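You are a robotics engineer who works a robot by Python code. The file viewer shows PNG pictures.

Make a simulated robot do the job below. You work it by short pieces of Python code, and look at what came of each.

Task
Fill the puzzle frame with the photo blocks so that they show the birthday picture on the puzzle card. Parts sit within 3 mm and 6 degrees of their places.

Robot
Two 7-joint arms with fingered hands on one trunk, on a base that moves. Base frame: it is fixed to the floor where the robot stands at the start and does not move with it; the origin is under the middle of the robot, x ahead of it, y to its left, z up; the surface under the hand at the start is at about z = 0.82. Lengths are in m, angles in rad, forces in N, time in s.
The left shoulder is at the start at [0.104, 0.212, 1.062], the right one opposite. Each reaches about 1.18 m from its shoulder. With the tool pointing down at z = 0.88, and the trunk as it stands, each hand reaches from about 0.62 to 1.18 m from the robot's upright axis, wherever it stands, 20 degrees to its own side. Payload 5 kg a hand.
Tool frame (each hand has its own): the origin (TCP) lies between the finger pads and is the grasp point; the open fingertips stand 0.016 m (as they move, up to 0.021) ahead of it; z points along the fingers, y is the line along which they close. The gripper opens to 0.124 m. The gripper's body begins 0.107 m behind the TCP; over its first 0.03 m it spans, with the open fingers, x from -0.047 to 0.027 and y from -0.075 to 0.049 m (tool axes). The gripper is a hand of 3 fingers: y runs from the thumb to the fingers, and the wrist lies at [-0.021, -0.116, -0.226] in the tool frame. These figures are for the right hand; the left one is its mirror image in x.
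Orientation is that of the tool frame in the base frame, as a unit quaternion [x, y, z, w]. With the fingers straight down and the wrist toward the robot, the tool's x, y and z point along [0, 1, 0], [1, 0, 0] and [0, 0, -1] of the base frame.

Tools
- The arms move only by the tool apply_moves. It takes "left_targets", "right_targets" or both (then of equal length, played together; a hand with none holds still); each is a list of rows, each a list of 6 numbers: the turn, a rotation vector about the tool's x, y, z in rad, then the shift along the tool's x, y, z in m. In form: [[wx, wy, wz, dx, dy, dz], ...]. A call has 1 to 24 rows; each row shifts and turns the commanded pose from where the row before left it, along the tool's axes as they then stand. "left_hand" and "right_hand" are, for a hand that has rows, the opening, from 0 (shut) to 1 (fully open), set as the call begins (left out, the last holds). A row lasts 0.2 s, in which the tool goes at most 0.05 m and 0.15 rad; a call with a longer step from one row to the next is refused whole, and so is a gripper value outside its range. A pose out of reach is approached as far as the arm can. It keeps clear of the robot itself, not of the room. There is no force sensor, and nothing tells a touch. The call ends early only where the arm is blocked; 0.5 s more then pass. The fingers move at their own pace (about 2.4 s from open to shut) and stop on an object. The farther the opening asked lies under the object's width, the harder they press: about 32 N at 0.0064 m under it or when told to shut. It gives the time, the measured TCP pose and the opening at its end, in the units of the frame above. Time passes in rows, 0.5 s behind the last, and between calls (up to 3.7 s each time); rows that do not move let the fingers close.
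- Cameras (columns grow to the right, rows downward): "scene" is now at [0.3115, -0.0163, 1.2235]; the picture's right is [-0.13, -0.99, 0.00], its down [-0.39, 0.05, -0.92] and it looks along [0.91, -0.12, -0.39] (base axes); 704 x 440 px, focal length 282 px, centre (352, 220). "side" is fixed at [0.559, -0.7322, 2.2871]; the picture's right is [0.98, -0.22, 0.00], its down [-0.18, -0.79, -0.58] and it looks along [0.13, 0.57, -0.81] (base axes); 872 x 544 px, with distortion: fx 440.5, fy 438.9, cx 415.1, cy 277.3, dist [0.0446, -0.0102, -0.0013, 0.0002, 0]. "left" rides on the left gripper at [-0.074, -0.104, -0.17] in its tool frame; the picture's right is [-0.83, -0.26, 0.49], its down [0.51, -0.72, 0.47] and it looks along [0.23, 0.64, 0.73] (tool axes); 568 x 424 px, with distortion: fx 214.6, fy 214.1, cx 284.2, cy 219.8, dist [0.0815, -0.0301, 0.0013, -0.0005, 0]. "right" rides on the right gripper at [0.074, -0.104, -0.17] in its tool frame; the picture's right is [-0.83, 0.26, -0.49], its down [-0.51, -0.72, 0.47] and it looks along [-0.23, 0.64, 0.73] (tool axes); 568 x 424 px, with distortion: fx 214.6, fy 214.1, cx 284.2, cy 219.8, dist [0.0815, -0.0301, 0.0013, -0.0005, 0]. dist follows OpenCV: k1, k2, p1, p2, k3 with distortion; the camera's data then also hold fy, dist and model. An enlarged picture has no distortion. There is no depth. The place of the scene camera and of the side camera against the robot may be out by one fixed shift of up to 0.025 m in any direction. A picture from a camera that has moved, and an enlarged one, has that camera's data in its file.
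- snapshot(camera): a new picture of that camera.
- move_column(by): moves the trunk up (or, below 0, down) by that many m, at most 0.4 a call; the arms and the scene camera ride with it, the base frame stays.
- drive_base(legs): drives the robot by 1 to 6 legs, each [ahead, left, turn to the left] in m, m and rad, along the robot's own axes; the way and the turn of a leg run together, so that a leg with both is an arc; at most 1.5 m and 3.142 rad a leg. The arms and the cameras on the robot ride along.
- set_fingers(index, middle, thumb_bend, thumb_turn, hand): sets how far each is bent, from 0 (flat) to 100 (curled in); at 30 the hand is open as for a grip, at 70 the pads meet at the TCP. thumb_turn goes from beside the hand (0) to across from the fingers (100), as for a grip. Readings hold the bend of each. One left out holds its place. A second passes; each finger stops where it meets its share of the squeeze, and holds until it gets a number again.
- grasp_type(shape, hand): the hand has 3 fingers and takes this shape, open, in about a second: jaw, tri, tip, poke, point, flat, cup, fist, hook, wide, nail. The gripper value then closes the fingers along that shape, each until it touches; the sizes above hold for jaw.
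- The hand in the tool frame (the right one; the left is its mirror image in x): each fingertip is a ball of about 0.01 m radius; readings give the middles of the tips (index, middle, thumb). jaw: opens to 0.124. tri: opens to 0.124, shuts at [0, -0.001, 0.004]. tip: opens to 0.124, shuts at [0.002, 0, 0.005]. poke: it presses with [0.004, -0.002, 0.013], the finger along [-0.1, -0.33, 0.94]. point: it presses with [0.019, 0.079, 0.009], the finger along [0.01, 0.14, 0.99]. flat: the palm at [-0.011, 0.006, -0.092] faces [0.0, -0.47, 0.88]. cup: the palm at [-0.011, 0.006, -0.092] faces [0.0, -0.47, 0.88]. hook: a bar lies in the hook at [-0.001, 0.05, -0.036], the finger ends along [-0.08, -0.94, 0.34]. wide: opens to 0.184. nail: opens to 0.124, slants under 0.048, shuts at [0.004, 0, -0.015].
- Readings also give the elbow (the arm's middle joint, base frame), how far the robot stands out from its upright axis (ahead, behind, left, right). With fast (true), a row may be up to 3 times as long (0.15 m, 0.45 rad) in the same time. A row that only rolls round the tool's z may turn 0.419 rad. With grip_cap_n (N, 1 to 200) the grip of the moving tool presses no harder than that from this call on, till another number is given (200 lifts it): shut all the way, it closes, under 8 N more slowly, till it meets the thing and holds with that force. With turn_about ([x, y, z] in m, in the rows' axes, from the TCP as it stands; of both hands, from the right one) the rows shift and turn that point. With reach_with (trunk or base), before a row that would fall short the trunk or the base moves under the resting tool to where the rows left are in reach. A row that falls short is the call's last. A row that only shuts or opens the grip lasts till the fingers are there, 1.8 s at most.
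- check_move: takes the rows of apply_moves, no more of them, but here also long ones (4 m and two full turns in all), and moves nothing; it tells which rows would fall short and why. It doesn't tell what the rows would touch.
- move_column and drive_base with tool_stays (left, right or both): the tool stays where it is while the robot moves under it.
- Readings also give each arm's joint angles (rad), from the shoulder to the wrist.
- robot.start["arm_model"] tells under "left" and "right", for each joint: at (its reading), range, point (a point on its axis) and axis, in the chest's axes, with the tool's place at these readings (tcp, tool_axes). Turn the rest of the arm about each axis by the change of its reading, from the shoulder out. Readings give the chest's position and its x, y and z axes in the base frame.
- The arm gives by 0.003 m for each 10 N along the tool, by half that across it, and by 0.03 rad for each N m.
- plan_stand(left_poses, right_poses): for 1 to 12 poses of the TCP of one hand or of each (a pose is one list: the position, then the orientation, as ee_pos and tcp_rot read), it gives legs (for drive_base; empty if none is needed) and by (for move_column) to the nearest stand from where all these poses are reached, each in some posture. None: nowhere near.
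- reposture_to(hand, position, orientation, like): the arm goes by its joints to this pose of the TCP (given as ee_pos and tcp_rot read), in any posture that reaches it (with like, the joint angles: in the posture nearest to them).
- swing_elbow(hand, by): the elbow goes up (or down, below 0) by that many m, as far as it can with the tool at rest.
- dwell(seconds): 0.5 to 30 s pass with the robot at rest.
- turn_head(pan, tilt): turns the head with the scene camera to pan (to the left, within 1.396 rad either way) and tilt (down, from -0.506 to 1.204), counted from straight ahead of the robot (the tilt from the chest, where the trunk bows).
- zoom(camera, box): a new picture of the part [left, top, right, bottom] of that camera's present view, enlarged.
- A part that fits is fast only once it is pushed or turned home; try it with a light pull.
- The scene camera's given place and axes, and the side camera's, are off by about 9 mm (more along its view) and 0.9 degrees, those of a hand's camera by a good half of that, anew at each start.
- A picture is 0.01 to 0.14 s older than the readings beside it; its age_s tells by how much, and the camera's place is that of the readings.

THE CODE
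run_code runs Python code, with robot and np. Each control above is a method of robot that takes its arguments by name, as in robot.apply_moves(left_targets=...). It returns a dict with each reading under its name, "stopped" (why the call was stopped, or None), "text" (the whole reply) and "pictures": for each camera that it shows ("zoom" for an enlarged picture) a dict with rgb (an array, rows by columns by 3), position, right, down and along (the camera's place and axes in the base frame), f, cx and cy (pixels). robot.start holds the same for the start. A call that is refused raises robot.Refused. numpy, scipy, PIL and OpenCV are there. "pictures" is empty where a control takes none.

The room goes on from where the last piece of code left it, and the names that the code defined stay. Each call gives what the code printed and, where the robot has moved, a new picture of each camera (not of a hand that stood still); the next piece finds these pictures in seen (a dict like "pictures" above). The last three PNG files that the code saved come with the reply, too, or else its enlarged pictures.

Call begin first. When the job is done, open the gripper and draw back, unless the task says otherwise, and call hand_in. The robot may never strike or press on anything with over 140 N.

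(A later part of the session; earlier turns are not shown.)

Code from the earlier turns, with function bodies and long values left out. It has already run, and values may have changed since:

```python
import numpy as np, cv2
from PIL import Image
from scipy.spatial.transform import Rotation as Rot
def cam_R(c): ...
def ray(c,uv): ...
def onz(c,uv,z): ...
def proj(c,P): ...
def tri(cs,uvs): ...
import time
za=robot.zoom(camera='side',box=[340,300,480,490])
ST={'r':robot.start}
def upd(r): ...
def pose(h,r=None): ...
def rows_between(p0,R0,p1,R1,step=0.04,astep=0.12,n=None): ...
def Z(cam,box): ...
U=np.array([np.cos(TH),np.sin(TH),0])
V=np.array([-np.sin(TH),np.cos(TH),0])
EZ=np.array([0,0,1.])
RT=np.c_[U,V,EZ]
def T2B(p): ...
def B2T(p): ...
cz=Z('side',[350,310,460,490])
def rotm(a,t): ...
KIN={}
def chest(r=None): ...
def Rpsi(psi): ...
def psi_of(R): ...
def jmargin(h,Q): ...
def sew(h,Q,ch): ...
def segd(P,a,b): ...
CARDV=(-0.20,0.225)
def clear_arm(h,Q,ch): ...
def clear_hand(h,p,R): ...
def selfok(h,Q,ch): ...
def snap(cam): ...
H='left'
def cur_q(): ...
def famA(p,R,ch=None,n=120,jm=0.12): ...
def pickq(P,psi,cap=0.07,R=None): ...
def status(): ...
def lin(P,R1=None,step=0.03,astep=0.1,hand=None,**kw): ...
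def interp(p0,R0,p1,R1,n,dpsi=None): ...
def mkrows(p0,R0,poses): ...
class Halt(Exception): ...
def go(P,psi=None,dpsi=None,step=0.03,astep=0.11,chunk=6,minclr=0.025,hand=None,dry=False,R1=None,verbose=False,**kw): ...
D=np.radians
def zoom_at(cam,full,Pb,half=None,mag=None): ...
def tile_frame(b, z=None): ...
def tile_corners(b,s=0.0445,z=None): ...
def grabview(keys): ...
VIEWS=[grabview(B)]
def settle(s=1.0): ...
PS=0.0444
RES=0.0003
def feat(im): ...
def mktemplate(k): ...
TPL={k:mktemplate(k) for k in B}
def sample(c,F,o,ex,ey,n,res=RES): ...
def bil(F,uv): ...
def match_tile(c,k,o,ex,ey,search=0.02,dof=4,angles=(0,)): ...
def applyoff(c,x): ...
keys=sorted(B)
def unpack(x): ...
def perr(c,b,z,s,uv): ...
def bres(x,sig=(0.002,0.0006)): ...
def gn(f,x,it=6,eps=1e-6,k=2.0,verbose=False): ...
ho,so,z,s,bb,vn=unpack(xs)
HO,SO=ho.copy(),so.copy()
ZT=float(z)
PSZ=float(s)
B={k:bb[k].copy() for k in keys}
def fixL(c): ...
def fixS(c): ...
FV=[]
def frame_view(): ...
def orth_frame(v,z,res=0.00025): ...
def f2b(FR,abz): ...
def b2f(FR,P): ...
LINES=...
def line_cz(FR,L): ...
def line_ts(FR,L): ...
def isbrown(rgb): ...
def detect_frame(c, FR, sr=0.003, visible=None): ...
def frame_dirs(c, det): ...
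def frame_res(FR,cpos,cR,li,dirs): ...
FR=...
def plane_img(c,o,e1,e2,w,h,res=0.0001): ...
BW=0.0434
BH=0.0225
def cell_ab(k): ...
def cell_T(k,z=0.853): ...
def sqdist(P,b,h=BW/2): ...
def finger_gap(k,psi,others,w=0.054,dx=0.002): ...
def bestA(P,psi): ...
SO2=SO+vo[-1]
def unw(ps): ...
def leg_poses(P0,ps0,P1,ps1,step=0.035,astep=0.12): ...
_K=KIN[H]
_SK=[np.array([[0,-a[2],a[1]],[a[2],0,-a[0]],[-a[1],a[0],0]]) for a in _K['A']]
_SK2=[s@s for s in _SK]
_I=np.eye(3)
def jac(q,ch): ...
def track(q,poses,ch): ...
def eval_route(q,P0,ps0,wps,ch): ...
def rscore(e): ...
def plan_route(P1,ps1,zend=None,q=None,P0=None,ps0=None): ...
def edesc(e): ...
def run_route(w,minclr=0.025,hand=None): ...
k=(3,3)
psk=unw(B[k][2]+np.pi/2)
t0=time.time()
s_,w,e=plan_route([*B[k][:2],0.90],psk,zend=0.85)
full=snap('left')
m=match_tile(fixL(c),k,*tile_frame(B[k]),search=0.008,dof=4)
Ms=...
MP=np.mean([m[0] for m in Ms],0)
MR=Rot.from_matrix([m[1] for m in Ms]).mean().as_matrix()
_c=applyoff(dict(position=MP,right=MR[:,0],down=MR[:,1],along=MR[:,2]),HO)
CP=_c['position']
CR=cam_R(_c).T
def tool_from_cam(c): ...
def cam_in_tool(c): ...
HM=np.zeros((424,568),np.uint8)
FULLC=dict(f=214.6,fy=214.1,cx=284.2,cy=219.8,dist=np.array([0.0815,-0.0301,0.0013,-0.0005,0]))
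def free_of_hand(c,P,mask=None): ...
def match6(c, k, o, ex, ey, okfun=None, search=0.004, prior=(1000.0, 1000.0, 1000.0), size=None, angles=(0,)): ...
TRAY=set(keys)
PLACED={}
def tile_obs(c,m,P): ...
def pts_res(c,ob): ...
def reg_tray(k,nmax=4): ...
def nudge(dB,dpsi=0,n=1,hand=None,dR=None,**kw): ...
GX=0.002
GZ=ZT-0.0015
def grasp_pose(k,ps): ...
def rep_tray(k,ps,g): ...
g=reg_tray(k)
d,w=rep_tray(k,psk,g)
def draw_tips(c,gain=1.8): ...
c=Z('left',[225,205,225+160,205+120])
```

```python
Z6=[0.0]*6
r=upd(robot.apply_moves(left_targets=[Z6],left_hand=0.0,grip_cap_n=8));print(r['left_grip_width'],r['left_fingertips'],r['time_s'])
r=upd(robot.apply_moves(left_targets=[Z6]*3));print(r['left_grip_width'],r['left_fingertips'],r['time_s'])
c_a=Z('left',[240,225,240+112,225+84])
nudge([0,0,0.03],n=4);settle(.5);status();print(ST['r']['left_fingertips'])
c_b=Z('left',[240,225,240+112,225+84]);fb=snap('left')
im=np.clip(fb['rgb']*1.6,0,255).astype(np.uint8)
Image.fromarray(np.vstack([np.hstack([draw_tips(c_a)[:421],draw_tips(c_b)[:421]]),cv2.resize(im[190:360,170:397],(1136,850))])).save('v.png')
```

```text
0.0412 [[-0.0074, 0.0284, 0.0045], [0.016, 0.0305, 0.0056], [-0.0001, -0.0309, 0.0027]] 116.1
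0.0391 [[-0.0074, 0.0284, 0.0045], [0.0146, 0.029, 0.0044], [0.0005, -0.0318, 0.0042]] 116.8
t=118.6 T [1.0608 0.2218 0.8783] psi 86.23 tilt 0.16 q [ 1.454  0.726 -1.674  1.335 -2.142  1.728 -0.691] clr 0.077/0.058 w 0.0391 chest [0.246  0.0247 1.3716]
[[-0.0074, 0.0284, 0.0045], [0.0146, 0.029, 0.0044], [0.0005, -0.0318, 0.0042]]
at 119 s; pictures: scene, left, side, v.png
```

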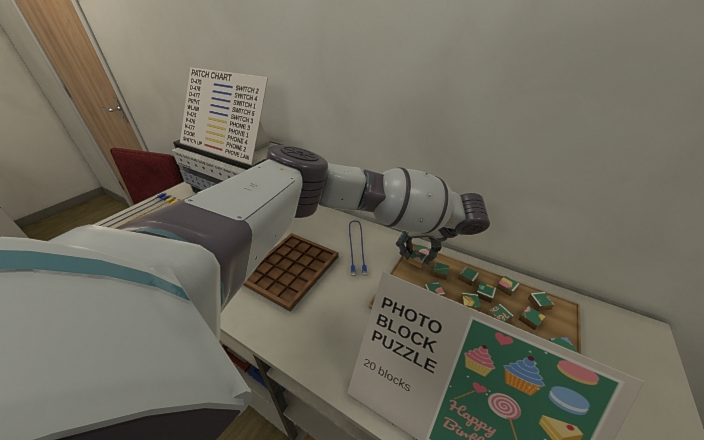

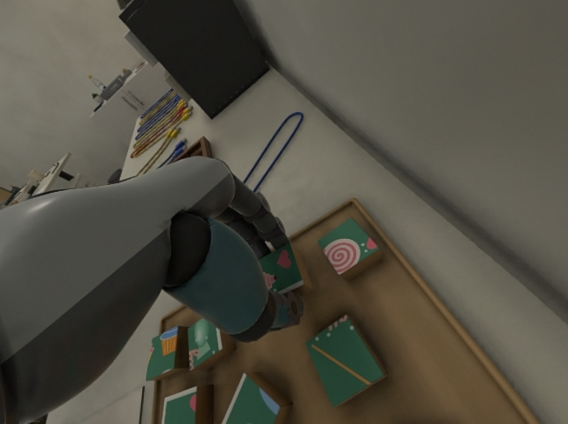

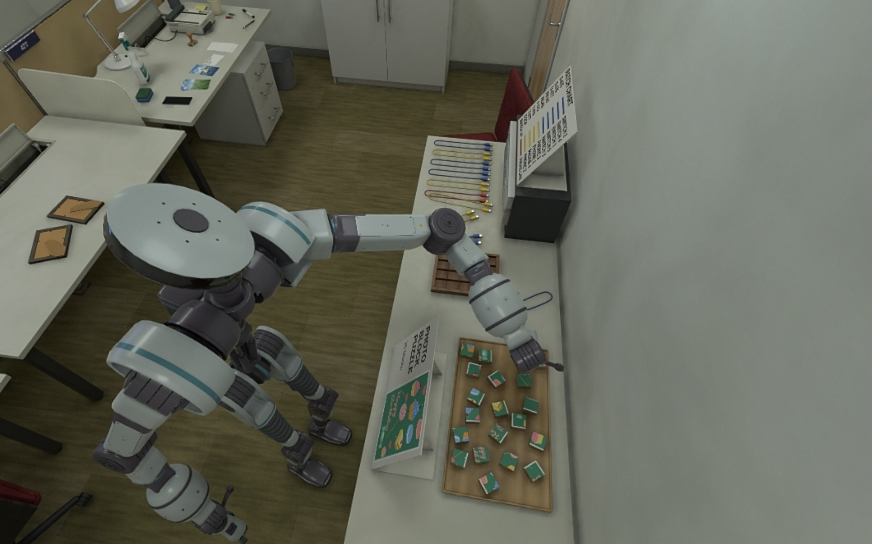

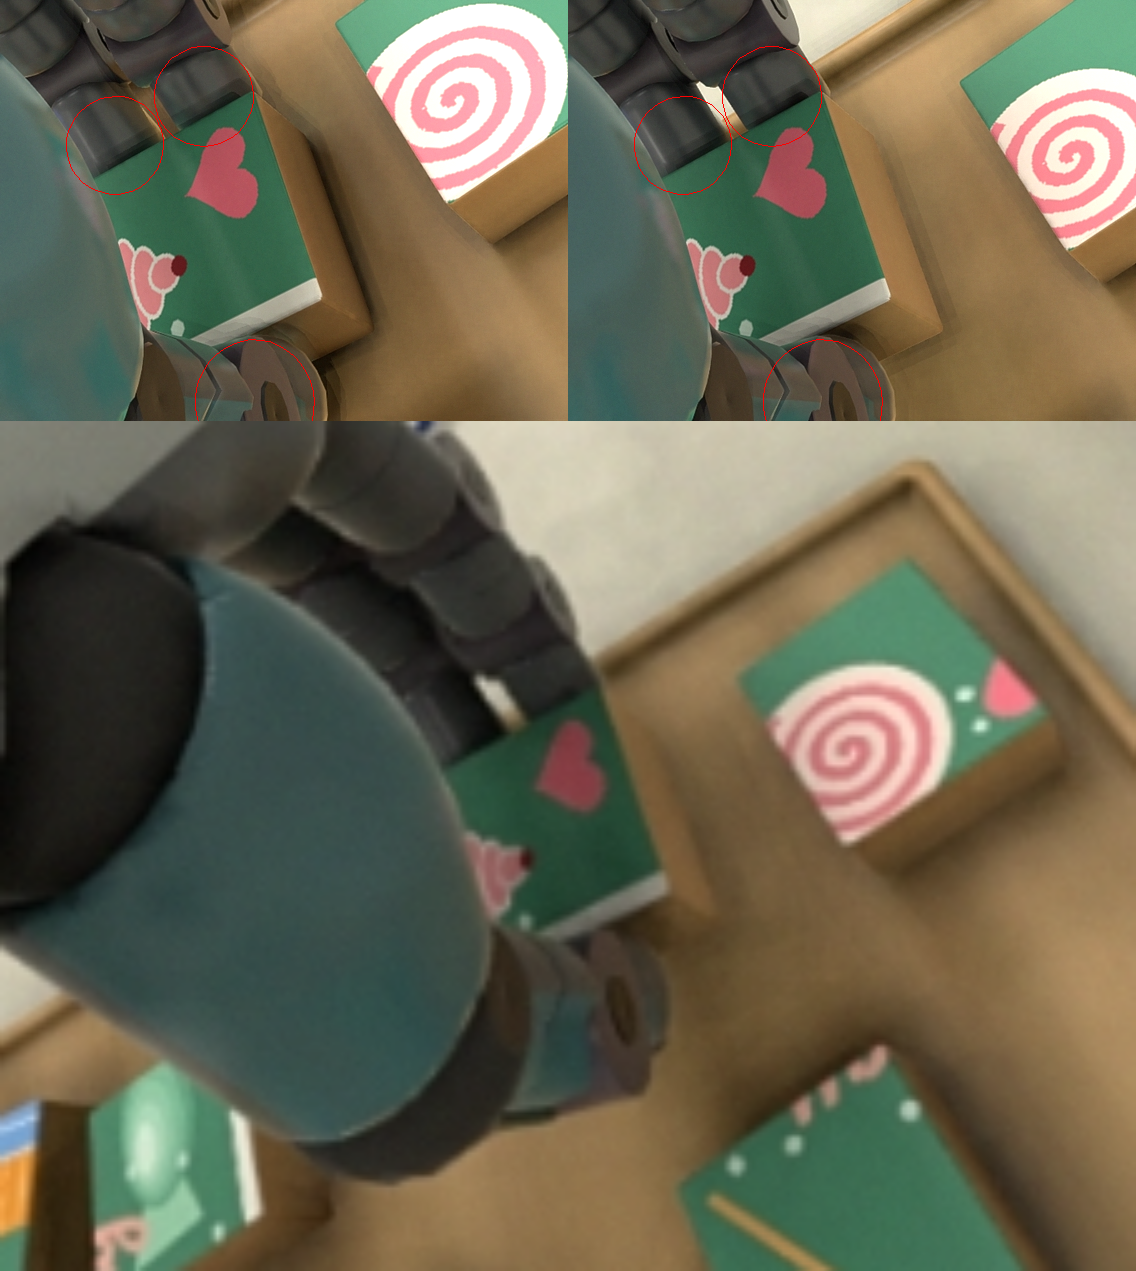

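```python
HMC=np.zeros((424,568),np.uint8)
cv2.fillPoly(HMC,[np.array([(0,200),(200,205),(235,228),(252,243),(261,259),(267,275),(271,288),(282,290),(294,288),(306,296),(307,314),(301,328),(270,335),(245,346),(222,340),(165,296),(120,350),(70,400),(20,423),(0,423)])],1)
HM2=np.maximum(HM,HMC);cv2.fillPoly(HM2,[np.array([(255,255),(292,238),(317,290),(305,300),(262,295)])],1);HM2=cv2.dilate(HM2,np.ones((5,5),np.uint8))
okC=lambda c,P:free_of_hand(c,P,HMC)
okF=lambda c,P:free_of_hand(c,P,HM2)
def inhand(k,j,prev=None,c=None):
    # tile pose in tool frame
    c=c or Z('left',[240,225,240+112,225+84]);ct=cam_in_tool(c)
    if prev is None:
        R=Rpsi(j*np.pi/2);o=np.array([GX,-0.0005,-0.0015]);ex=R.T@(-V);ey=R.T@(-U)
        m=match6(ct,k,o,ex,ey,okfun=okC,search=0.004,prior=(3,3,3),angles=(-.05,0,.05))
        if m['score']>0.5:m=match6(ct,k,m['o'],m['R'][:,0],m['R'][:,1],okfun=okC,search=0,prior=(3,3,3))
    else: m=match6(ct,k,prev['o'],prev['R'][:,0],prev['R'][:,1],okfun=okC,search=0.003,prior=(3,3,3))
    m['c']=c;m['j']=j
    if m['score']>0.5:
        R=Rpsi(j*np.pi/2);Rn=R.T@np.c_[-V,-U,-EZ];m['rv']=np.degrees(Rot.from_matrix(m['R']@Rn.T).as_rotvec())
        print('inhand %.3f vis %.2f o'%(m['score'],m['vis']),(m['o']*1e3).round(2),'rot',m['rv'].round(2))
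    else: print('inhand FAILED',m['score'])
    return m
j=1
ih=inhand(k,j,c=c_a);ih=inhand(k,j,c=c_b);ih=inhand(k,j,prev=ih)
def draw_block(m):
    c=m['c'];im=np.clip(c['rgb']*1.8,0,255).astype(np.uint8).copy();ct=cam_in_tool(c);R=m['R']
    for dz in (0,BH):
        P=[m['o']+PSZ/2*(i*R[:,0]+jj*R[:,1])+dz*R[:,2] for i,jj in((-1,-1),(1,-1),(1,1),(-1,1))]
        cv2.polylines(im,[(proj(ct,P)*8).round().astype(np.int32)],True,(255,0,0) if dz==0 else (0,0,255),1,cv2.LINE_AA,3)
    return im
Image.fromarray(draw_block(ih)).save('v.png')
TRAY.discard(k)
P=cell_T(k,0.90)
s_,w,e=plan_route(P,D(90),zend=0.855);print(edesc(e),[(P_.round(2),round(np.degrees(ps))) for P_,ps in w])
assert e['c'].min()>0.04
run_route(w,0.035);settle();status();ih=inhand(k,j,prev=ih)
```

```text
inhand 0.974 vis 0.66 o [ 2.83 -0.48 -0.14] rot [-0.7  -0.55  1.64]
inhand 0.974 vis 0.66 o [ 2.86 -0.43  0.05] rot [-0.65  0.02  1.47]
inhand 0.974 vis 0.66 o [ 2.87 -0.41  0.07] rot [-0.67  0.02  1.47]
arm 0.064 hand 0.057 jm 0.18 dq 0.09 q6 1.54 q4 1.36 n 19 qend [ 1.35  1.45 -1.81  1.97 -2.29  1.54 -0.57] [(array([1.06, 0.22, 0.95]), 86), (array([0.83, 0.48, 0.95]), 90), (array([0.8 , 0.51, 0.95]), 90), (array([0.8 , 0.51, 0.9 ]), 90)]
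t=126.6 T [0.7983 0.5118 0.8985] psi 89.98 tilt 0.16 q [ 1.339  1.501 -1.716  2.03  -2.269  1.609 -0.62 ] clr 0.099/0.163 w 0.0386 chest [0.246  0.0228 1.3709]
inhand 0.978 vis 0.68 o [ 2.72 -0.11  0.38] rot [-0.31 -0.57  0.85]
at 127 s; pictures: scene, left, side, v.png
```

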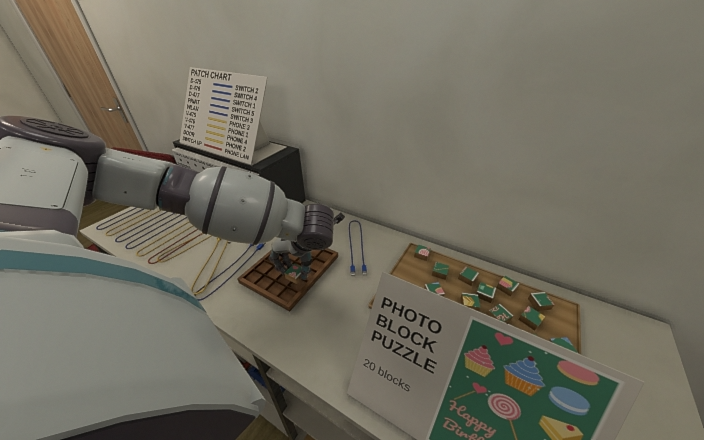

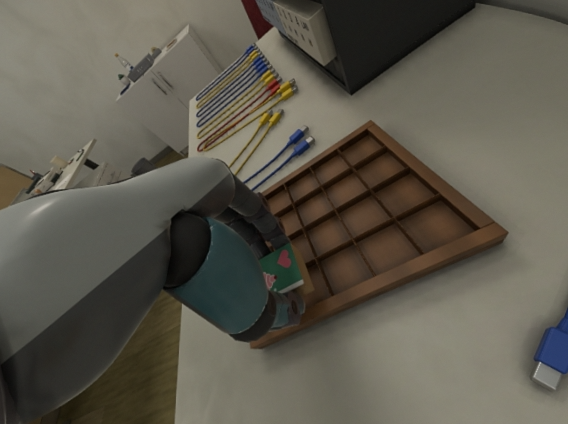

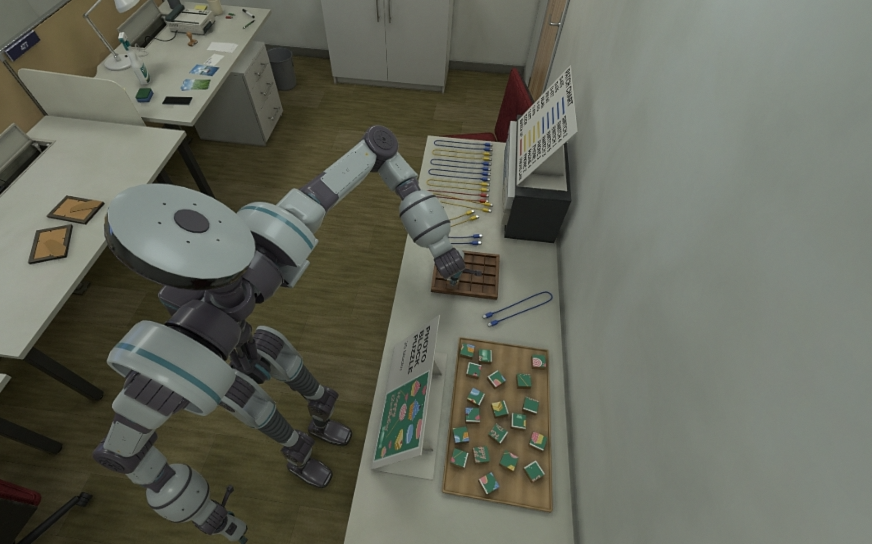

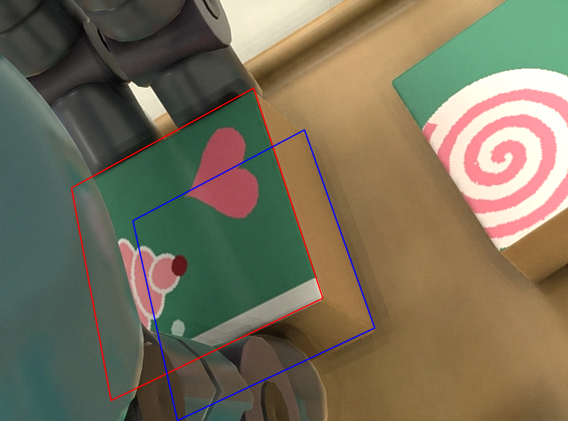

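```python
ZP=0.853
def placed_pose(o):
    a,b,yaw,z=PLACED[o];T=B2T(f2b(FR,[a,b,z])[0]);return np.array([T[0],T[1],yaw+FR[2]]),z
def hidden_by_blocks(c,P,mar=0.002,skip=None):
    P=np.atleast_2d(P);F=b2f(FR,P);cf=b2f(FR,c['position'])[0];hid=np.zeros(len(P),bool)
    for o,(a,b,yaw,z) in PLACED.items():
        if o==skip:continue
        for s in np.linspace(0,1,5):
            zz=F[:,2]+(z+0.001-F[:,2])*s;t=(zz-F[:,2])/(cf[2]-F[:,2]);X=F[:,:2]+(cf[:2]-F[:,:2])*t[:,None]
            hid|=(abs(X[:,0]-a)<BW/2+mar)&(abs(X[:,1]-b)<BW/2+mar)&(F[:,2]<z-0.002)
    return hid
def frame_points(c):
    cam=b2f(FR,c['position'])[0];X=[]
    for L in LINES:
        cc,zz=line_cz(FR,L);kk,ax,sg=L
        if kk=='o' and sg*(cam[ax]-cc)>-0.01: continue
        if kk=='i' and sg*(cam[ax]-cc)>-0.05: continue
        for t in line_ts(FR,L):
            x=[0,0,zz];x[ax]=cc;x[1-ax]=t;X.append(x)
    return f2b(FR,np.array(X))
def reg_frame(ok=None,nz=3,mag=3.0,sr0=0.004,ntile=4):
    ok=ok or okF
    full=snap('left');c0=fixL(full)
    P=frame_points(c0);P=P[ok(c0,P)&~hidden_by_blocks(c0,P)];cs_=[]
    if len(P):
        uv=proj(c0,P);wgt=1/np.linalg.norm(P-c0['position'],axis=1);w,h=568/mag,424/mag
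        for i in range(nz):
            bst_=max(((wgt[(uv[:,0]>x+4)&(uv[:,0]<x+w-4)&(uv[:,1]>y+4)&(uv[:,1]<y+h-4)].sum(),x,y) for x in np.linspace(0,568-w-.01,25) for y in np.linspace(0,424-h-.01,20)))
            if bst_[0]<15:break
            _,x,y=bst_;cs_.append(fixL(Z('left',[x,y,x+w,y+h])));wgt[(uv[:,0]>x+4)&(uv[:,0]<x+w-4)&(uv[:,1]>y+4)&(uv[:,1]<y+h-4)]=0
    tobs=[];info=[]
    cand=[]
    for o in PLACED:
        b,z=placed_pose(o)
        if ok(c0,tile_corners(b,0.05,z)).all():cand.append((np.linalg.norm(tile_frame(b,z)[0]-pose(H)[0]),o))
    for _,o in sorted(cand)[:ntile]:
        b,z=placed_pose(o);c=fixL(zoom_at('left',c0,tile_corners(b,0.07,z)))
        m=match6(c,o,*tile_frame(b,z),okfun=ok,search=0.006,prior=(2,.5,.5));info.append('%d%d:%.2f'%(*o,m['score']))
        if m['score']>0.94:tobs.append(tile_obs(c,m,np.r_[[tile_frame(b,z)[0]],tile_corners(b,PSZ,z)]))
    x=np.zeros(6);pri=np.repeat([.002,.0015],3)
    if tobs: x,_,_=gn(lambda x:np.concatenate([pts_res(applyoff(c0,x),ob)/2 for ob in tobs]+[x/pri]),x,6,k=1.5)
    vis=lambda c,P0:bool(ok(c,P0)[0] and not hidden_by_blocks(c,P0)[0])
    for sr in ((0.002,0.001) if tobs else (sr0,0.002,0.001)):
        L_,D_=[np.zeros(0,int)],[np.zeros((0,3))]
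        for c in cs_:
            c2=applyoff(c,x);det=detect_frame(c2,FR,sr,visible=vis)
            if det:a_,b_=frame_dirs(c2,det);L_.append(a_);D_.append(b_)
        li,dd=np.concatenate(L_),np.concatenate(D_)
        def f(x):
            c2=applyoff(c0,x);return np.concatenate([frame_res(FR,c2['position'],cam_R(c2),li,dd)/0.0004]+[pts_res(c2,ob)/2 for ob in tobs]+[x/pri])
        x,rs,J=gn(f,x,12,k=0.5)
    c1_=applyoff(c0,x);p,R=tool_from_cam(c1_);cov=np.linalg.inv(J.T@J)
    Jp=np.stack([(tool_from_cam(applyoff(c0,x+d))[0]-p)/1e-5 for d in np.eye(6)*1e-5],1);sd=np.sqrt(np.diag(RT.T@Jp@cov@Jp.T@RT))*1e3
    ax=np.array([LINES[l][1] for l in li]);tr=[(np.abs(pts_res(c1_,ob)[:3]).max()*.12).round(2) for ob in tobs]
    txt='edges %d/%d med %.2f tiles %s %s sd %s true-read %s'%((ax==0).sum(),(ax==1).sum(),np.median(abs(rs[:len(li)]))*.4 if len(li) else 0,' '.join(info),[float(t) for t in tr],sd.round(2),(B2T(p-pose(H)[0])*1e3).round(1))
    return dict(p=p,R=R,x=x,txt=txt,sd=sd,full=full,cs=cs_,c=c1_)
def aim_ab(k):
    ab=cell_ab(k).copy()
    if k[0]==0:ab[0]-=0.0004
    if k[0]==4:ab[0]+=0.0004
    if k[1]==0:ab[1]-=0.0004
    if k[1]==3:ab[1]+=0.0004
    return ab
def place_err(k,g,ih,zbot):
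    # motion of the tool that puts the block level, its bottom at zbot over the cell
    Rb=g['R']@ih['R'];bot=g['p']+g['R']@(ih['o']+BH*ih['R'][:,2])
    Rw=rotm([0,0,1],FR[2])@np.c_[-V,-U,-EZ];dR=Rw@Rb.T
    tgt=f2b(FR,[*aim_ab(k),zbot])[0];d=tgt-(g['p']+dR@(bot-g['p']))
    e=b2f(FR,bot)[0]-np.r_[aim_ab(k),0];w=np.degrees(B2T(Rot.from_matrix(dR).as_rotvec()))
    print('  ',g['txt']);print('   bottom off a %.2f b %.2f z %.4f  rot to go'%(e[0]*1e3,e[1]*1e3,e[2]),w.round(2))
    return d,dR,e,w
t0=time.time();g=reg_frame();d,dR,e,w=place_err(k,g,ih,0.850);print(time.time()-t0)
nudge(d,dR=dR,n=4);settle(.5)
g=reg_frame();ih=inhand(k,j,prev=ih);d,dR,e,w=place_err(k,g,ih,0.846);status()
def draw_cell(ih,g,k):
    im=draw_block(ih);c=applyoff(fixL(ih['c']),g['x']);c.update({kk:g['c'][kk] for kk in('position','right','down','along')})
    ab=cell_ab(k);h=FR[3]/2
    P=f2b(FR,[[ab[0]+i*h,ab[1]+jj*h,FR[9]] for i,jj in((-1,-1),(1,-1),(1,1),(-1,1))])
    cv2.polylines(im,[(proj(c,P)*8).round().astype(np.int32)],True,(0,255,0),1,cv2.LINE_AA,3);return im
Image.fromarray(np.hstack([draw_cell(ih,g,k),np.clip(ih['c']['rgb']*2.5,0,255).astype(np.uint8)])).save('v.png')
```

```text
edges 156/137 med 0.05 tiles  [] sd [0.09 0.1  0.18] true-read [ 1.1 -0.1 -0.5]
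   bottom off a -2.16 b 0.36 z 0.8752  rot to go [-0.2   0.62  0.57]
2.8452632427215576
inhand 0.979 vis 0.67 o [ 2.72 -0.11  0.4 ] rot [-0.32 -0.59  0.87]
   edges 212/175 med 0.08 tiles  [] sd [0.06 0.09 0.15] true-read [-0.1  0.8 -0.1]
   bottom off a -0.56 b -0.30 z 0.8509  rot to go [-0.3   0.    0.09]
t=128.4 T [0.8013 0.5102 0.8738] psi 90.56 tilt 0.58 q [ 1.37   1.463 -1.799  1.986 -2.269  1.578 -0.593] clr 0.099/0.161 w 0.0386 chest [0.2446 0.0239 1.3709]
at 128 s; pictures: scene, left, side, v.png
```

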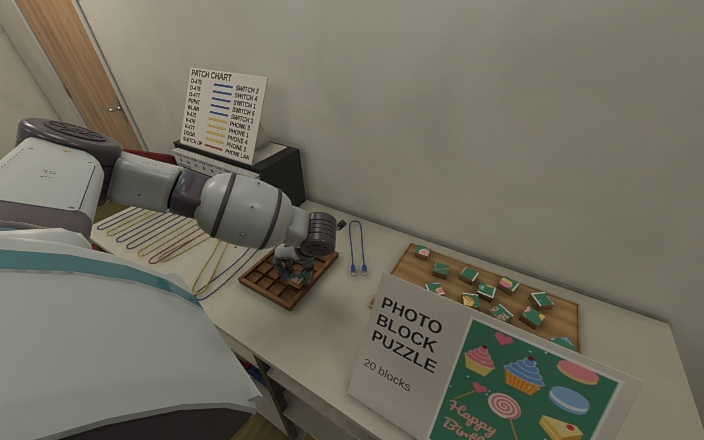

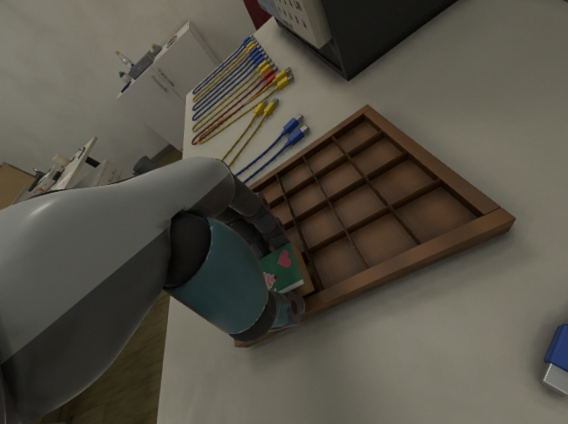

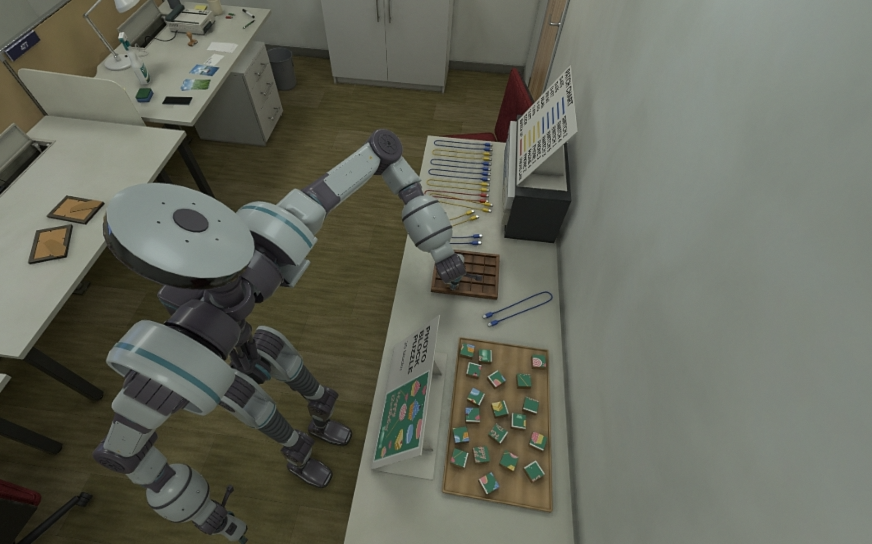

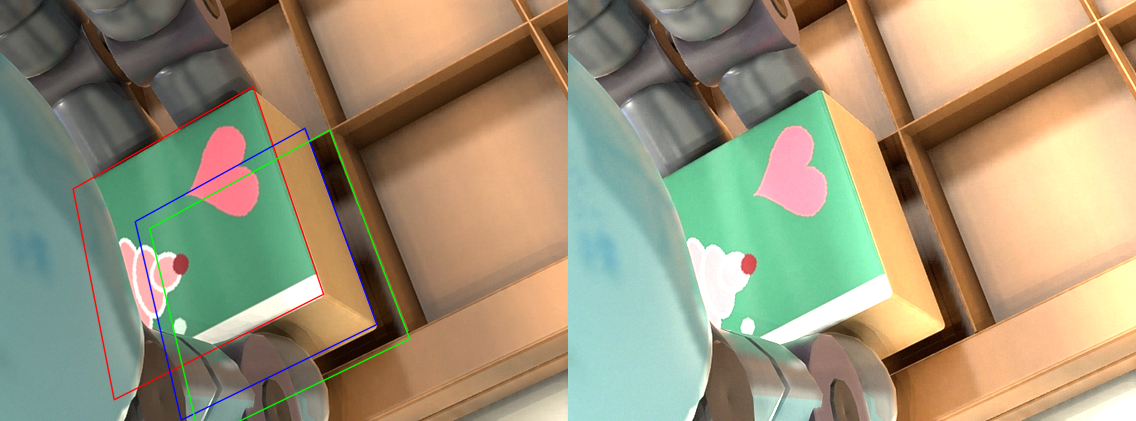

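```python
nudge(d,dR=dR,n=2);settle(.5)
g=reg_frame();d,dR,e,w=place_err(k,g,ih,0.837)
if max(abs(e[:2]))<0.001:
    nudge(d,n=3);settle(.5)
    g=reg_frame();ih=inhand(k,j,prev=ih);d,dR,e,w=place_err(k,g,ih,0.837)
status()
Image.fromarray(np.hstack([draw_cell(ih,g,k),np.clip(ih['c']['rgb']*2.5,0,255).astype(np.uint8)])).save('v.png')
```

```text
edges 157/135 med 0.07 tiles  [] sd [0.07 0.11 0.18] true-read [1.1 0.1 0.8]
   bottom off a 0.70 b 0.10 z 0.8448  rot to go [0.13 0.28 0.08]
inhand 0.982 vis 0.67 o [ 2.78 -0.01  0.42] rot [-0.17 -0.55  0.94]
   edges 161/137 med 0.08 tiles  [] sd [0.08 0.12 0.18] true-read [ 1.5 -0.7 -0.7]
   bottom off a -0.42 b 0.06 z 0.8369  rot to go [0.31 0.23 0.17]
t=131.2 T [0.7998 0.5123 0.8605] psi 90.45 tilt 0.49 q [ 1.351  1.452 -1.805  1.967 -2.276  1.546 -0.581] clr 0.102/0.164 w 0.0387 chest [0.2444 0.0239 1.3709]
at 131 s; pictures: scene, left, side, v.png
```

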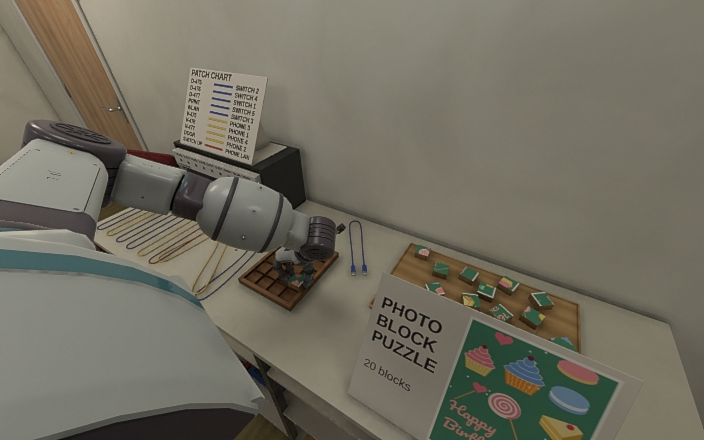

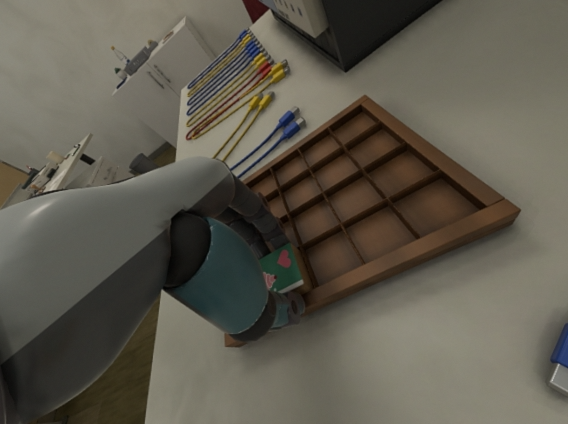

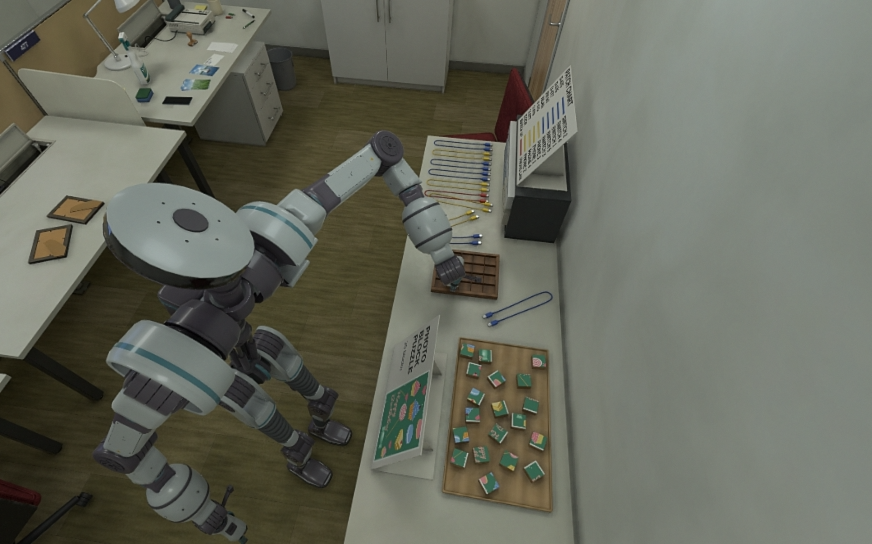

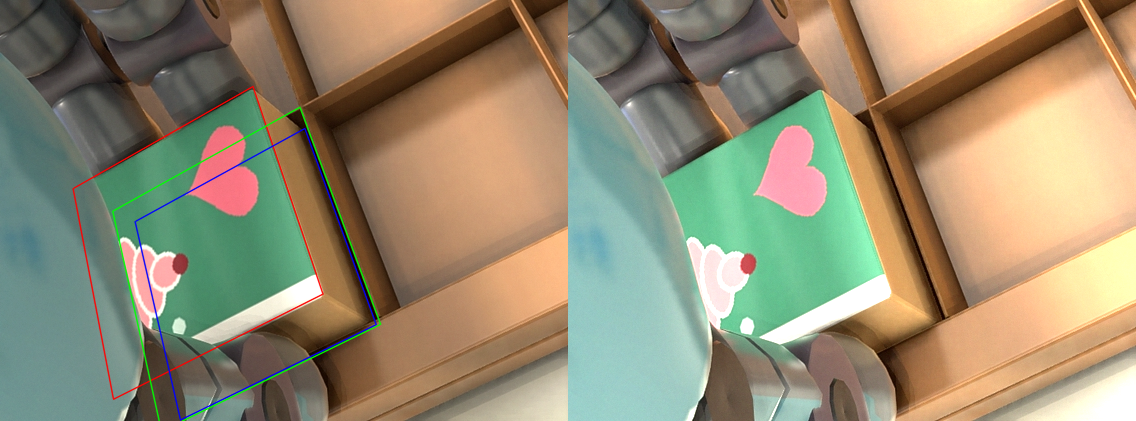

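```python
r=upd(robot.apply_moves(left_targets=[Z6]*4,left_hand=0.45));print(r['left_grip_width'],r['left_fingertips'],r['time_s'])
c_r=Z('left',[240,225,240+112,225+84])
nudge([0,0,0.075],n=4);settle(.5);status()
okO=lambda c,P:free_of_hand(c,P,HMO);HMO=cv2.dilate(HM,np.ones((5,5),np.uint8))
def verify(k):
    PLACED[k]=np.array([*cell_ab(k),0,ZP]);sv=PLACED.pop(k)
    b=np.r_[cell_T(k)[:2],FR[2]]
    def ok2(c,P):
        old=dict(PLACED);PLACED.clear();PLACED[k]=sv;h=hidden_by_blocks(c,P);PLACED.clear();PLACED.update(old);return okO(c,P)&~h
    g=reg_frame(ok=ok2);c=zoom_at('left',g['c'],tile_corners(b,0.075,ZP));c=applyoff(fixL(c),g['x'])
    m=match6(c,k,*tile_frame(b,ZP),okfun=okO,search=0.006,prior=(3,3,3))
    print('  ',g['txt'])
    if m['score']<0.5: print('verify failed',m['score']);return None,c
    F=b2f(FR,m['o'])[0];Rw=rotm([0,0,1],FR[2])@np.c_[-V,-U,-EZ];w=np.degrees(B2T(Rot.from_matrix(m['R']@Rw.T).as_rotvec()))
    print('   placed %s score %.3f vis %.2f off'%(k,m['score'],m['vis']),((F[:2]-cell_ab(k))*1e3).round(2),'z %.4f rot'%F[2],w.round(2))
    return dict(F=F,w=w,m=m,g=g),c
vv,c=verify(k)
Image.fromarray(np.hstack([np.clip(c_r['rgb']*1.8,0,255).astype(np.uint8),np.clip(c['rgb']*1.8,0,255).astype(np.uint8)[:421]])).save('v.png')
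```

```text
0.0539 [[-0.0077, 0.0378, 0.0054], [0.0146, 0.037, 0.0054], [0.0001, -0.039, 0.0037]] 133.1
t=135.0 T [0.8015 0.5128 0.9348] psi 90.45 tilt 0.49 q [ 1.407  1.531 -1.712  2.056 -2.225  1.662 -0.661] clr 0.109/0.165 w 0.0539 chest [0.2444 0.0238 1.3709]
   edges 225/213 med 0.06 tiles  [] sd [0.11 0.09 0.16] true-read [-0.  -0.3 -0.3]
   placed (3, 3) score 0.990 vis 0.81 off [ 0.14 -0.03] z 0.8534 rot [ 0.11 -0.02 -0.03]
at 135 s; pictures: scene, left, side, v.png
```

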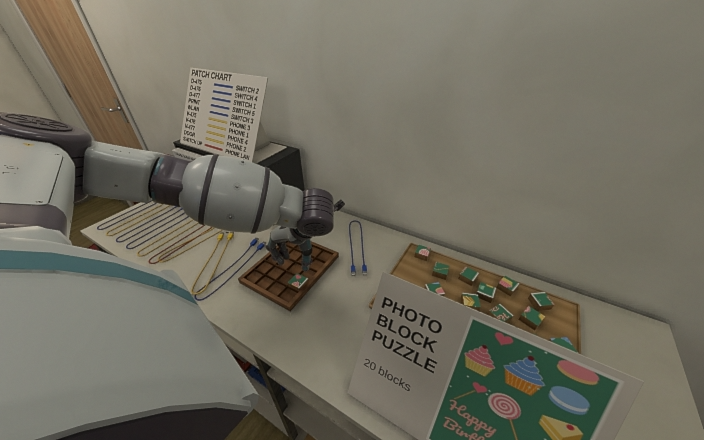

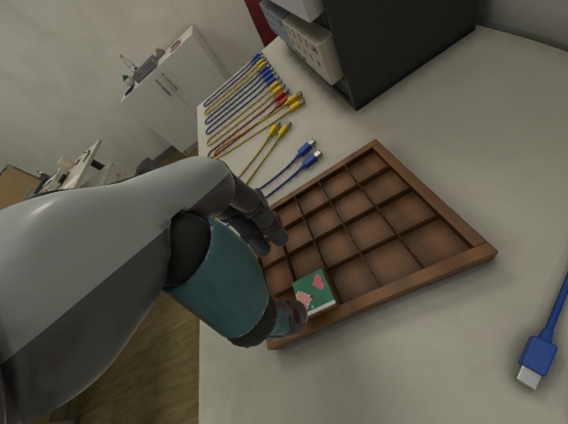

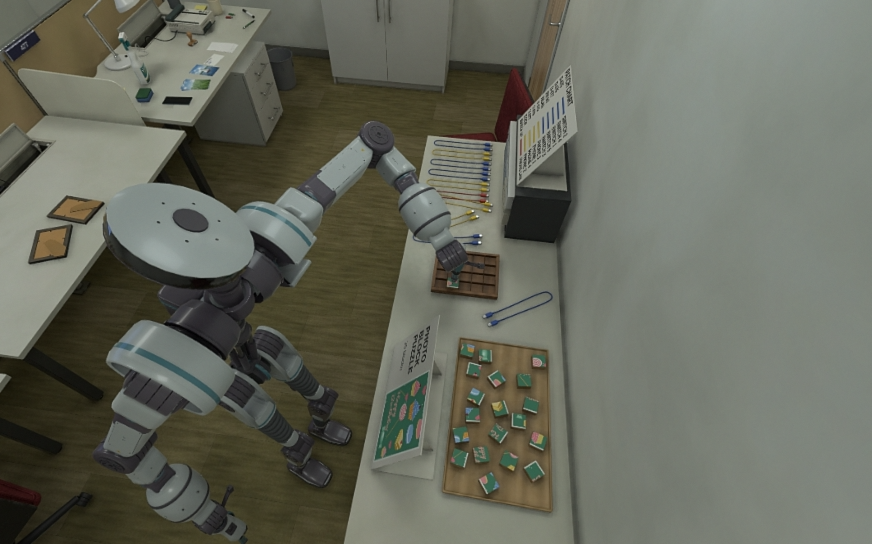

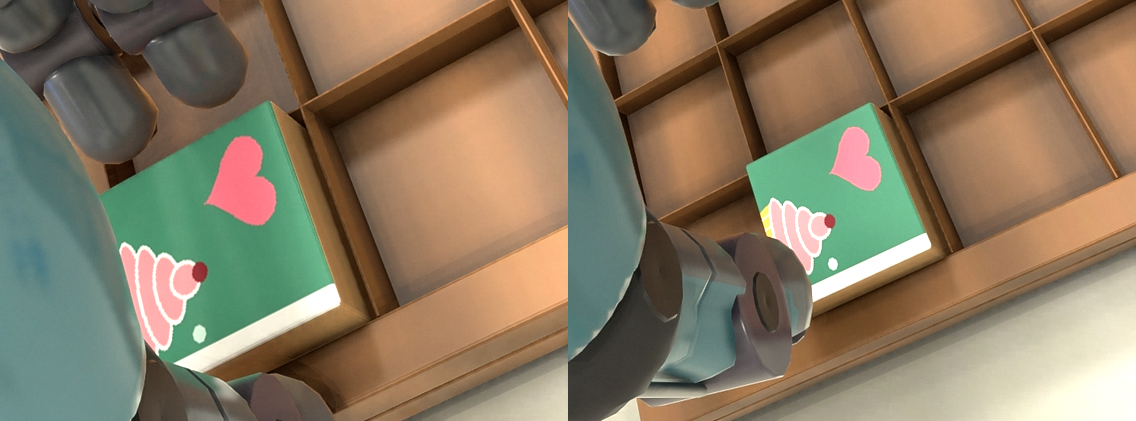

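```python
ZP=0.8534;PLACED[k]=np.array([*vv['F'][:2],np.radians(vv['w'][2]),ZP])
def fixS(c):return applyoff(c,SO2)
bz=Z('side',[490,150,600,250]);Image.fromarray(np.clip(bz['rgb']*2.,0,255).astype(np.uint8)).save('b.png')
fl=vv['g']['c'];print('box foot',B2T(onz(fl,[(356,109),(475,26)],0.824)))
v5=applyoff(VIEWS[5]['full'],HO+vn[5]);v8=applyoff(VIEWS[8]['full'],HO+vn[8]);v7=applyoff(VIEWS[7]['full'],HO+vn[7])
for a_ in (tri([fixS(cz),v5,v8,v7],[(485,441),(252,39),(790-568,88),(275,147)]),tri([fixS(za['pictures']['zoom']),v7],[(520,44),(529,69)])):print('card',B2T(a_[0]),a_[1])
```

```text
box foot [[0.9964 0.8006 0.824 ]
 [1.2057 0.8005 0.824 ]]
card [ 0.7617 -0.1941  1.0823] [0.0009213046327776993, 0.00026862929094153453, 0.0024560117415429114, 0.003174723845962905]
card [0.7652 0.2197 1.0823] [0.00032821281264770974, 0.00032821281264784754]
at 135 s; pictures: b.png
```

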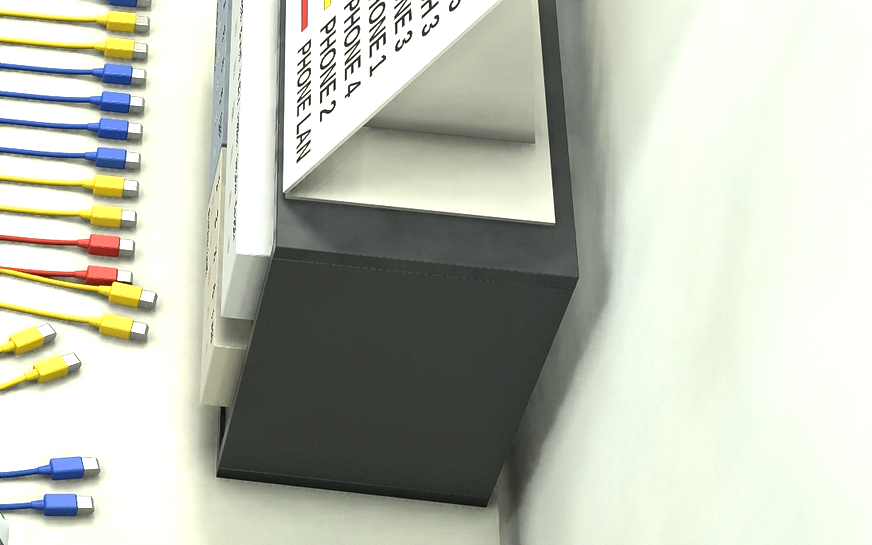

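```python
def obst(C):
    T=C@RT;u,v,z=T[...,0],T[...,1],T[...,2];uz=np.stack([u,z],-1)
    d2=np.minimum(segd(uz,(0.6,0.82),(0.766,1.087)),segd(uz,(0.775,0.82),(0.766,1.087)))
    ins=(z<1.087)&(u>0.6+(z-.82)*.166/.267)&(u<0.775-(z-.82)*.009/.267);d2=np.where(ins,0,d2)
    dv=np.maximum(0,np.maximum(CARDV[0]-v,v-CARDV[1]));dc=np.hypot(d2,dv)
    dw=1.213-u
    db=np.sqrt(np.maximum(0,.975-u)**2+np.maximum(0,.80-v)**2+np.maximum(0,z-1.08)**2)
    db2=np.sqrt(np.maximum(0,1.0-u)**2+np.maximum(0,.84-v)**2+np.maximum(0,z-1.35)**2)
    return np.minimum(np.minimum(dc,dw),np.minimum(db,db2))
def swing_pred(q,by,ch):
    # self motion until the elbow has risen by `by`
    p0,R0,_=jac(q,ch);z0=sew(H,q,ch)[1][0,2];Q=[q.copy()];zc=z0
    for i in range(80):
        _,_,J=jac(q,ch);n=np.linalg.svd(J)[2][-1]
        s=(sew(H,q+n*1e-3,ch)[1][0,2]-zc)/1e-3
        if abs(s)<0.03:return None
        q=track(q+n*np.sign(s*by)*0.03,[(p0,R0)],ch)[0];zc=sew(H,q,ch)[1][0,2];Q.append(q)
        if jmargin(H,q)<0.12:return None
        if (zc-z0)/by>=1:return np.array(Q)
    return None
def travel(P1,ps1,zend,need=0.035,hand=None,dry=False):
    ch=chest();q=cur_q();p,R=pose(H);P0=B2T(p);ps0=unw(psi_of(R));bst_=None
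    c0=clear_arm(H,q,ch)[0]
    for by in (0,0.03,-0.03,0.06,-0.06,0.1):
        q_=q
        if by:
            Q=swing_pred(q,by,ch)
            if Q is None or clear_arm(H,Q,ch).min()<min(0.05,c0-0.001):continue
            q_=Q[-1]
        s,w,e=plan_route(P1,ps1,zend,q_,P0,ps0);s-=0.04*abs(by)+(0.001 if by else 0)
        if bst_ is None or s>bst_[0]:bst_=(s,w,e,by)
        if by==0 and e['arm']>0.06 and e['jm']>0.2 and e['dq']<0.2 and e['q6']>0.3:break
    s,w,e,by=bst_
    print('route swing',by,edesc(e),[(tuple(P.round(2).tolist()),round(np.degrees(ps))) for P,ps in w])
    if dry:return bst_
    if e['c'].min()<need or e['jm']<0.06 or e['dq']>0.35:raise Halt('no good route')
    if by:
        upd(robot.swing_elbow(hand=H,by=by));s,w,e=plan_route(P1,ps1,zend);print('  after swing',edesc(e))
        if e['c'].min()<need or e['jm']<0.06 or e['dq']>0.35:raise Halt('no good route after swing')
    run_route(w,need-0.006,hand)
def guard(dB,need):
    p,R=pose(H);Q=track(cur_q(),[(p+np.array(dB)*s,R) for s in(.5,1)],chest())
    c=min(clear_arm(H,Q,chest()).min(),clear_hand(H,p+dB,R))
    if c<need:raise Halt('descent clearance %.3f'%c)
IMG=[]
def keep(c,gain=1.7): IMG.append(cv2.resize(np.clip(c['rgb']*gain,0,255).astype(np.uint8),(426,318)) if isinstance(c,dict) else cv2.resize(c,(426,318)))
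def flush(name='v.png'):
    ims=IMG[-9:];IMG.clear()
    if not ims:return
    while len(ims)%3:ims.append(ims[0]*0)
    Image.fromarray(np.vstack([np.hstack(ims[i:i+3]) for i in range(0,len(ims),3)])).save(name)
HELD={}
def pick(k,j,need=0.035,opening=0.45,move=True):
    ps=unw(B[k][2]+j*np.pi/2);gp=finger_gap(k,ps,TRAY);print('PICK',k,'psi %.0f'%np.degrees(ps),'gaps',[(round(d*1e3),o) for d,o in gp])
    if gp and gp[0][0]<0.0025:raise Halt('fingers too near a neighbour')
    pg,Rg=grasp_pose(k,ps)
    if move: travel(np.r_[B2T(pg)[:2],0.895],ps,0.849,need,hand=opening)
    settle(.7)
    g=reg_tray(k);d,w=rep_tray(k,ps,g)
    if g.get('dtarget') is None or abs(g['dtarget']).max()>1.0 or np.linalg.norm(d[:2])>0.008:raise Halt('target not where expected')
    guard(d,need-0.008)
    nudge(d+[0,0,0.021],dR=Rot.from_rotvec(w).as_matrix(),n=3);settle(.5)
    for i in range(3):
        g=reg_tray(k,3);d,w=rep_tray(k,ps,g)
        if np.linalg.norm(d[:2])<0.0025:break
        nudge(d+[0,0,0.021],dR=Rot.from_rotvec(w).as_matrix(),n=2);settle(.5)
    nudge(d,n=3);settle(.5)
    for i in range(3):
        g=reg_tray(k,3);d,w=rep_tray(k,ps,g)
        if g.get('dtarget') is None or abs(g['dtarget']).max()>1.5:raise Halt('block moved?')
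        if abs(d[2])<0.0008 and np.linalg.norm(d[:2])<0.0015:break
        nudge(d,n=2);settle(.5)
    status()
    upd(robot.apply_moves(left_targets=[Z6],left_hand=0.0,grip_cap_n=8));r=upd(robot.apply_moves(left_targets=[Z6]*3))
    if not 0.034<r['left_grip_width']<0.045:raise Halt('grip width %.4f'%r['left_grip_width'])
    nudge([0,0,0.015],n=3);nudge([0,0,0.035],n=2)
    ih=inhand(k,j);keep(draw_block(ih) if ih['score']>.5 else ih['c'])
    TRAY.discard(k);HELD.update(k=k,j=j,ih=ih)
    if ih['score']<0.9 or abs(ih['rv']).max()>5 or abs(ih['o'][2])>0.003:raise Halt('block sits badly in the hand')
def release_z(k,j,ih):
    ax=1 if j%2 else 0;nb=[(k[0]+s*(ax==0),k[1]+s*(ax==1)) for s in(-1,1)]
    tipb=max(t[2] for t in ST['r']['left_fingertips'])+0.0012+0.0102   # lowest fingertip point when opened, tool z
    below=tipb-ih['o'][2]
    lim=ZP if any(n in PLACED for n in nb) else FR[9]
    return max(lim+0.0007+below-BH,0.837),lim==ZP
def place(need=0.035,move=True,do_release=True):
    k,j,ih=HELD['k'],HELD['j'],HELD['ih'];ps=unw(j*np.pi/2+FR[2]);R=Rpsi(ps);print('PLACE',k,'psi %.0f'%np.degrees(ps))
    P=B2T(T2B(cell_T(k))-R@ih['o']);P[2]=0.895
    if move: travel(P,ps,0.858,need)
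    settle(.7);ih=HELD['ih']=inhand(k,j,prev=ih)
    if ih['score']<0.9 or abs(ih['rv']).max()>5:raise Halt('block slipped')
    zr,drop=release_z(k,j,ih);print('   release at %.4f'%zr,'next to a neighbour' if drop else 'deep')
    near=any((k[0]+a,k[1]+b) in PLACED for a in(-1,0,1) for b in(-1,0,1))
    stages=([0.8575] if near else [0.851])+([zr] if drop else [0.8455,zr])
    g=reg_frame()
    for si,zs in enumerate(stages):
        d,dR,e,w=place_err(k,g,ih,zs)
        if max(g['sd'][:2])>0.6 or np.linalg.norm(d[:2])>0.008:raise Halt('frame not registered')
        guard(d,need-0.008)
        nudge(d,dR=dR if (abs(w).max()>0.4 and zs>0.843) else None,n=3 if abs(d[2])>.006 else 2);settle(.5)
        last=si==len(stages)-1;tol=0.0015 if si==0 else (0.0005 if (drop and last) else 0.0009)
        for it in range(6):
            g=reg_frame()
            if zs<0.85: ih=HELD['ih']=inhand(k,j,prev=ih)
            d,dR,e,w=place_err(k,g,ih,zs)
            if ih['score']<0.9 or abs(ih['rv']).max()>5:raise Halt('block slipped')
            if max(abs(e[:2]))<tol and abs(w[2])<0.8 and (abs(d[2])<0.001 or not last or (not drop and e[2]<0.8405)):break
            if zs<0.843 and e[2]<0.8405: break
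            nudge(d*np.array([.8,.8,.8]),dR=dR if abs(w).max()>0.5 else None,n=2);settle(.5)
        else: raise Halt('could not align')
    keep(draw_cell(ih,g,k));status()
    if do_release: release()
def release():
    k=HELD['k']
    upd(robot.apply_moves(left_targets=[Z6]*4,left_hand=0.45))
    nudge([0,0,0.015],n=2);nudge([0,0,0.07],n=3);settle(.6)
    vv,c=verify(k);keep(c);HELD.clear()
    if vv is None:raise Halt('cannot see the placed block')
    PLACED[k]=np.array([*vv['F'][:2],np.radians(vv['w'][2]),ZP])
    if abs(vv['F'][2]-ZP)>0.0012 or abs(vv['w'][:2]).max()>2.0 or abs(vv['F'][:2]-cell_ab(k)).max()>0.0016:raise Halt('block not seated')
try:
    pick((4,3),3)
finally: flush()
```

```text
PICK (4, 3) psi 268 gaps [(5, (4, 1)), (11, (3, 0)), (18, (1, 0))]
route swing 0 arm 0.064 hand 0.092 jm 0.14 dq 0.09 q6 0.89 q4 1.11 n 48 qend [ 1.38  0.64 -1.58  1.11 -1.11  0.89  1.97] [((0.8, 0.51, 0.95), 90), ((0.8, 0.51, 0.95), 268), ((1.05, 0.01, 0.95), 268), ((1.05, 0.01, 0.9), 268)]
43:0.98 23:0.99 30:0.98 01:0.99 rms 0.04 true-read [-0.7  0.8  2.4] to go [ -0.6  -1.2 -44.4] rot [ 0.26 -0.01  0.09] tgt [0.0393 0.0119]
43:0.98 23:0.99 30:0.97 rms 0.04 true-read [-0.5  0.2  1.2] to go [ -1.    0.7 -22.4] rot [-0.55  0.02  0.09] tgt [0.0387 0.0419]
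43:0.98 23:0.99 30:0.97 rms 0.06 true-read [-0.1  0.5  1.6] to go [ 0.4  0.9 -0.3] rot [-0.51  0.05  0.1 ] tgt [0.0872 0.0098]
t=154.8 T [1.0499 0.0042 0.8493] psi -92.00 tilt 0.46 q [ 1.356  0.646 -1.52   1.122 -1.175  0.911  1.998] clr 0.065/0.092 w 0.054 chest [0.247  0.0231 1.3703]
inhand 0.946 vis 0.66 o [3.94 0.72 2.4 ] rot [-1.82 -1.71  1.08]
at 159 s; pictures: scene, left, side, v.png
```

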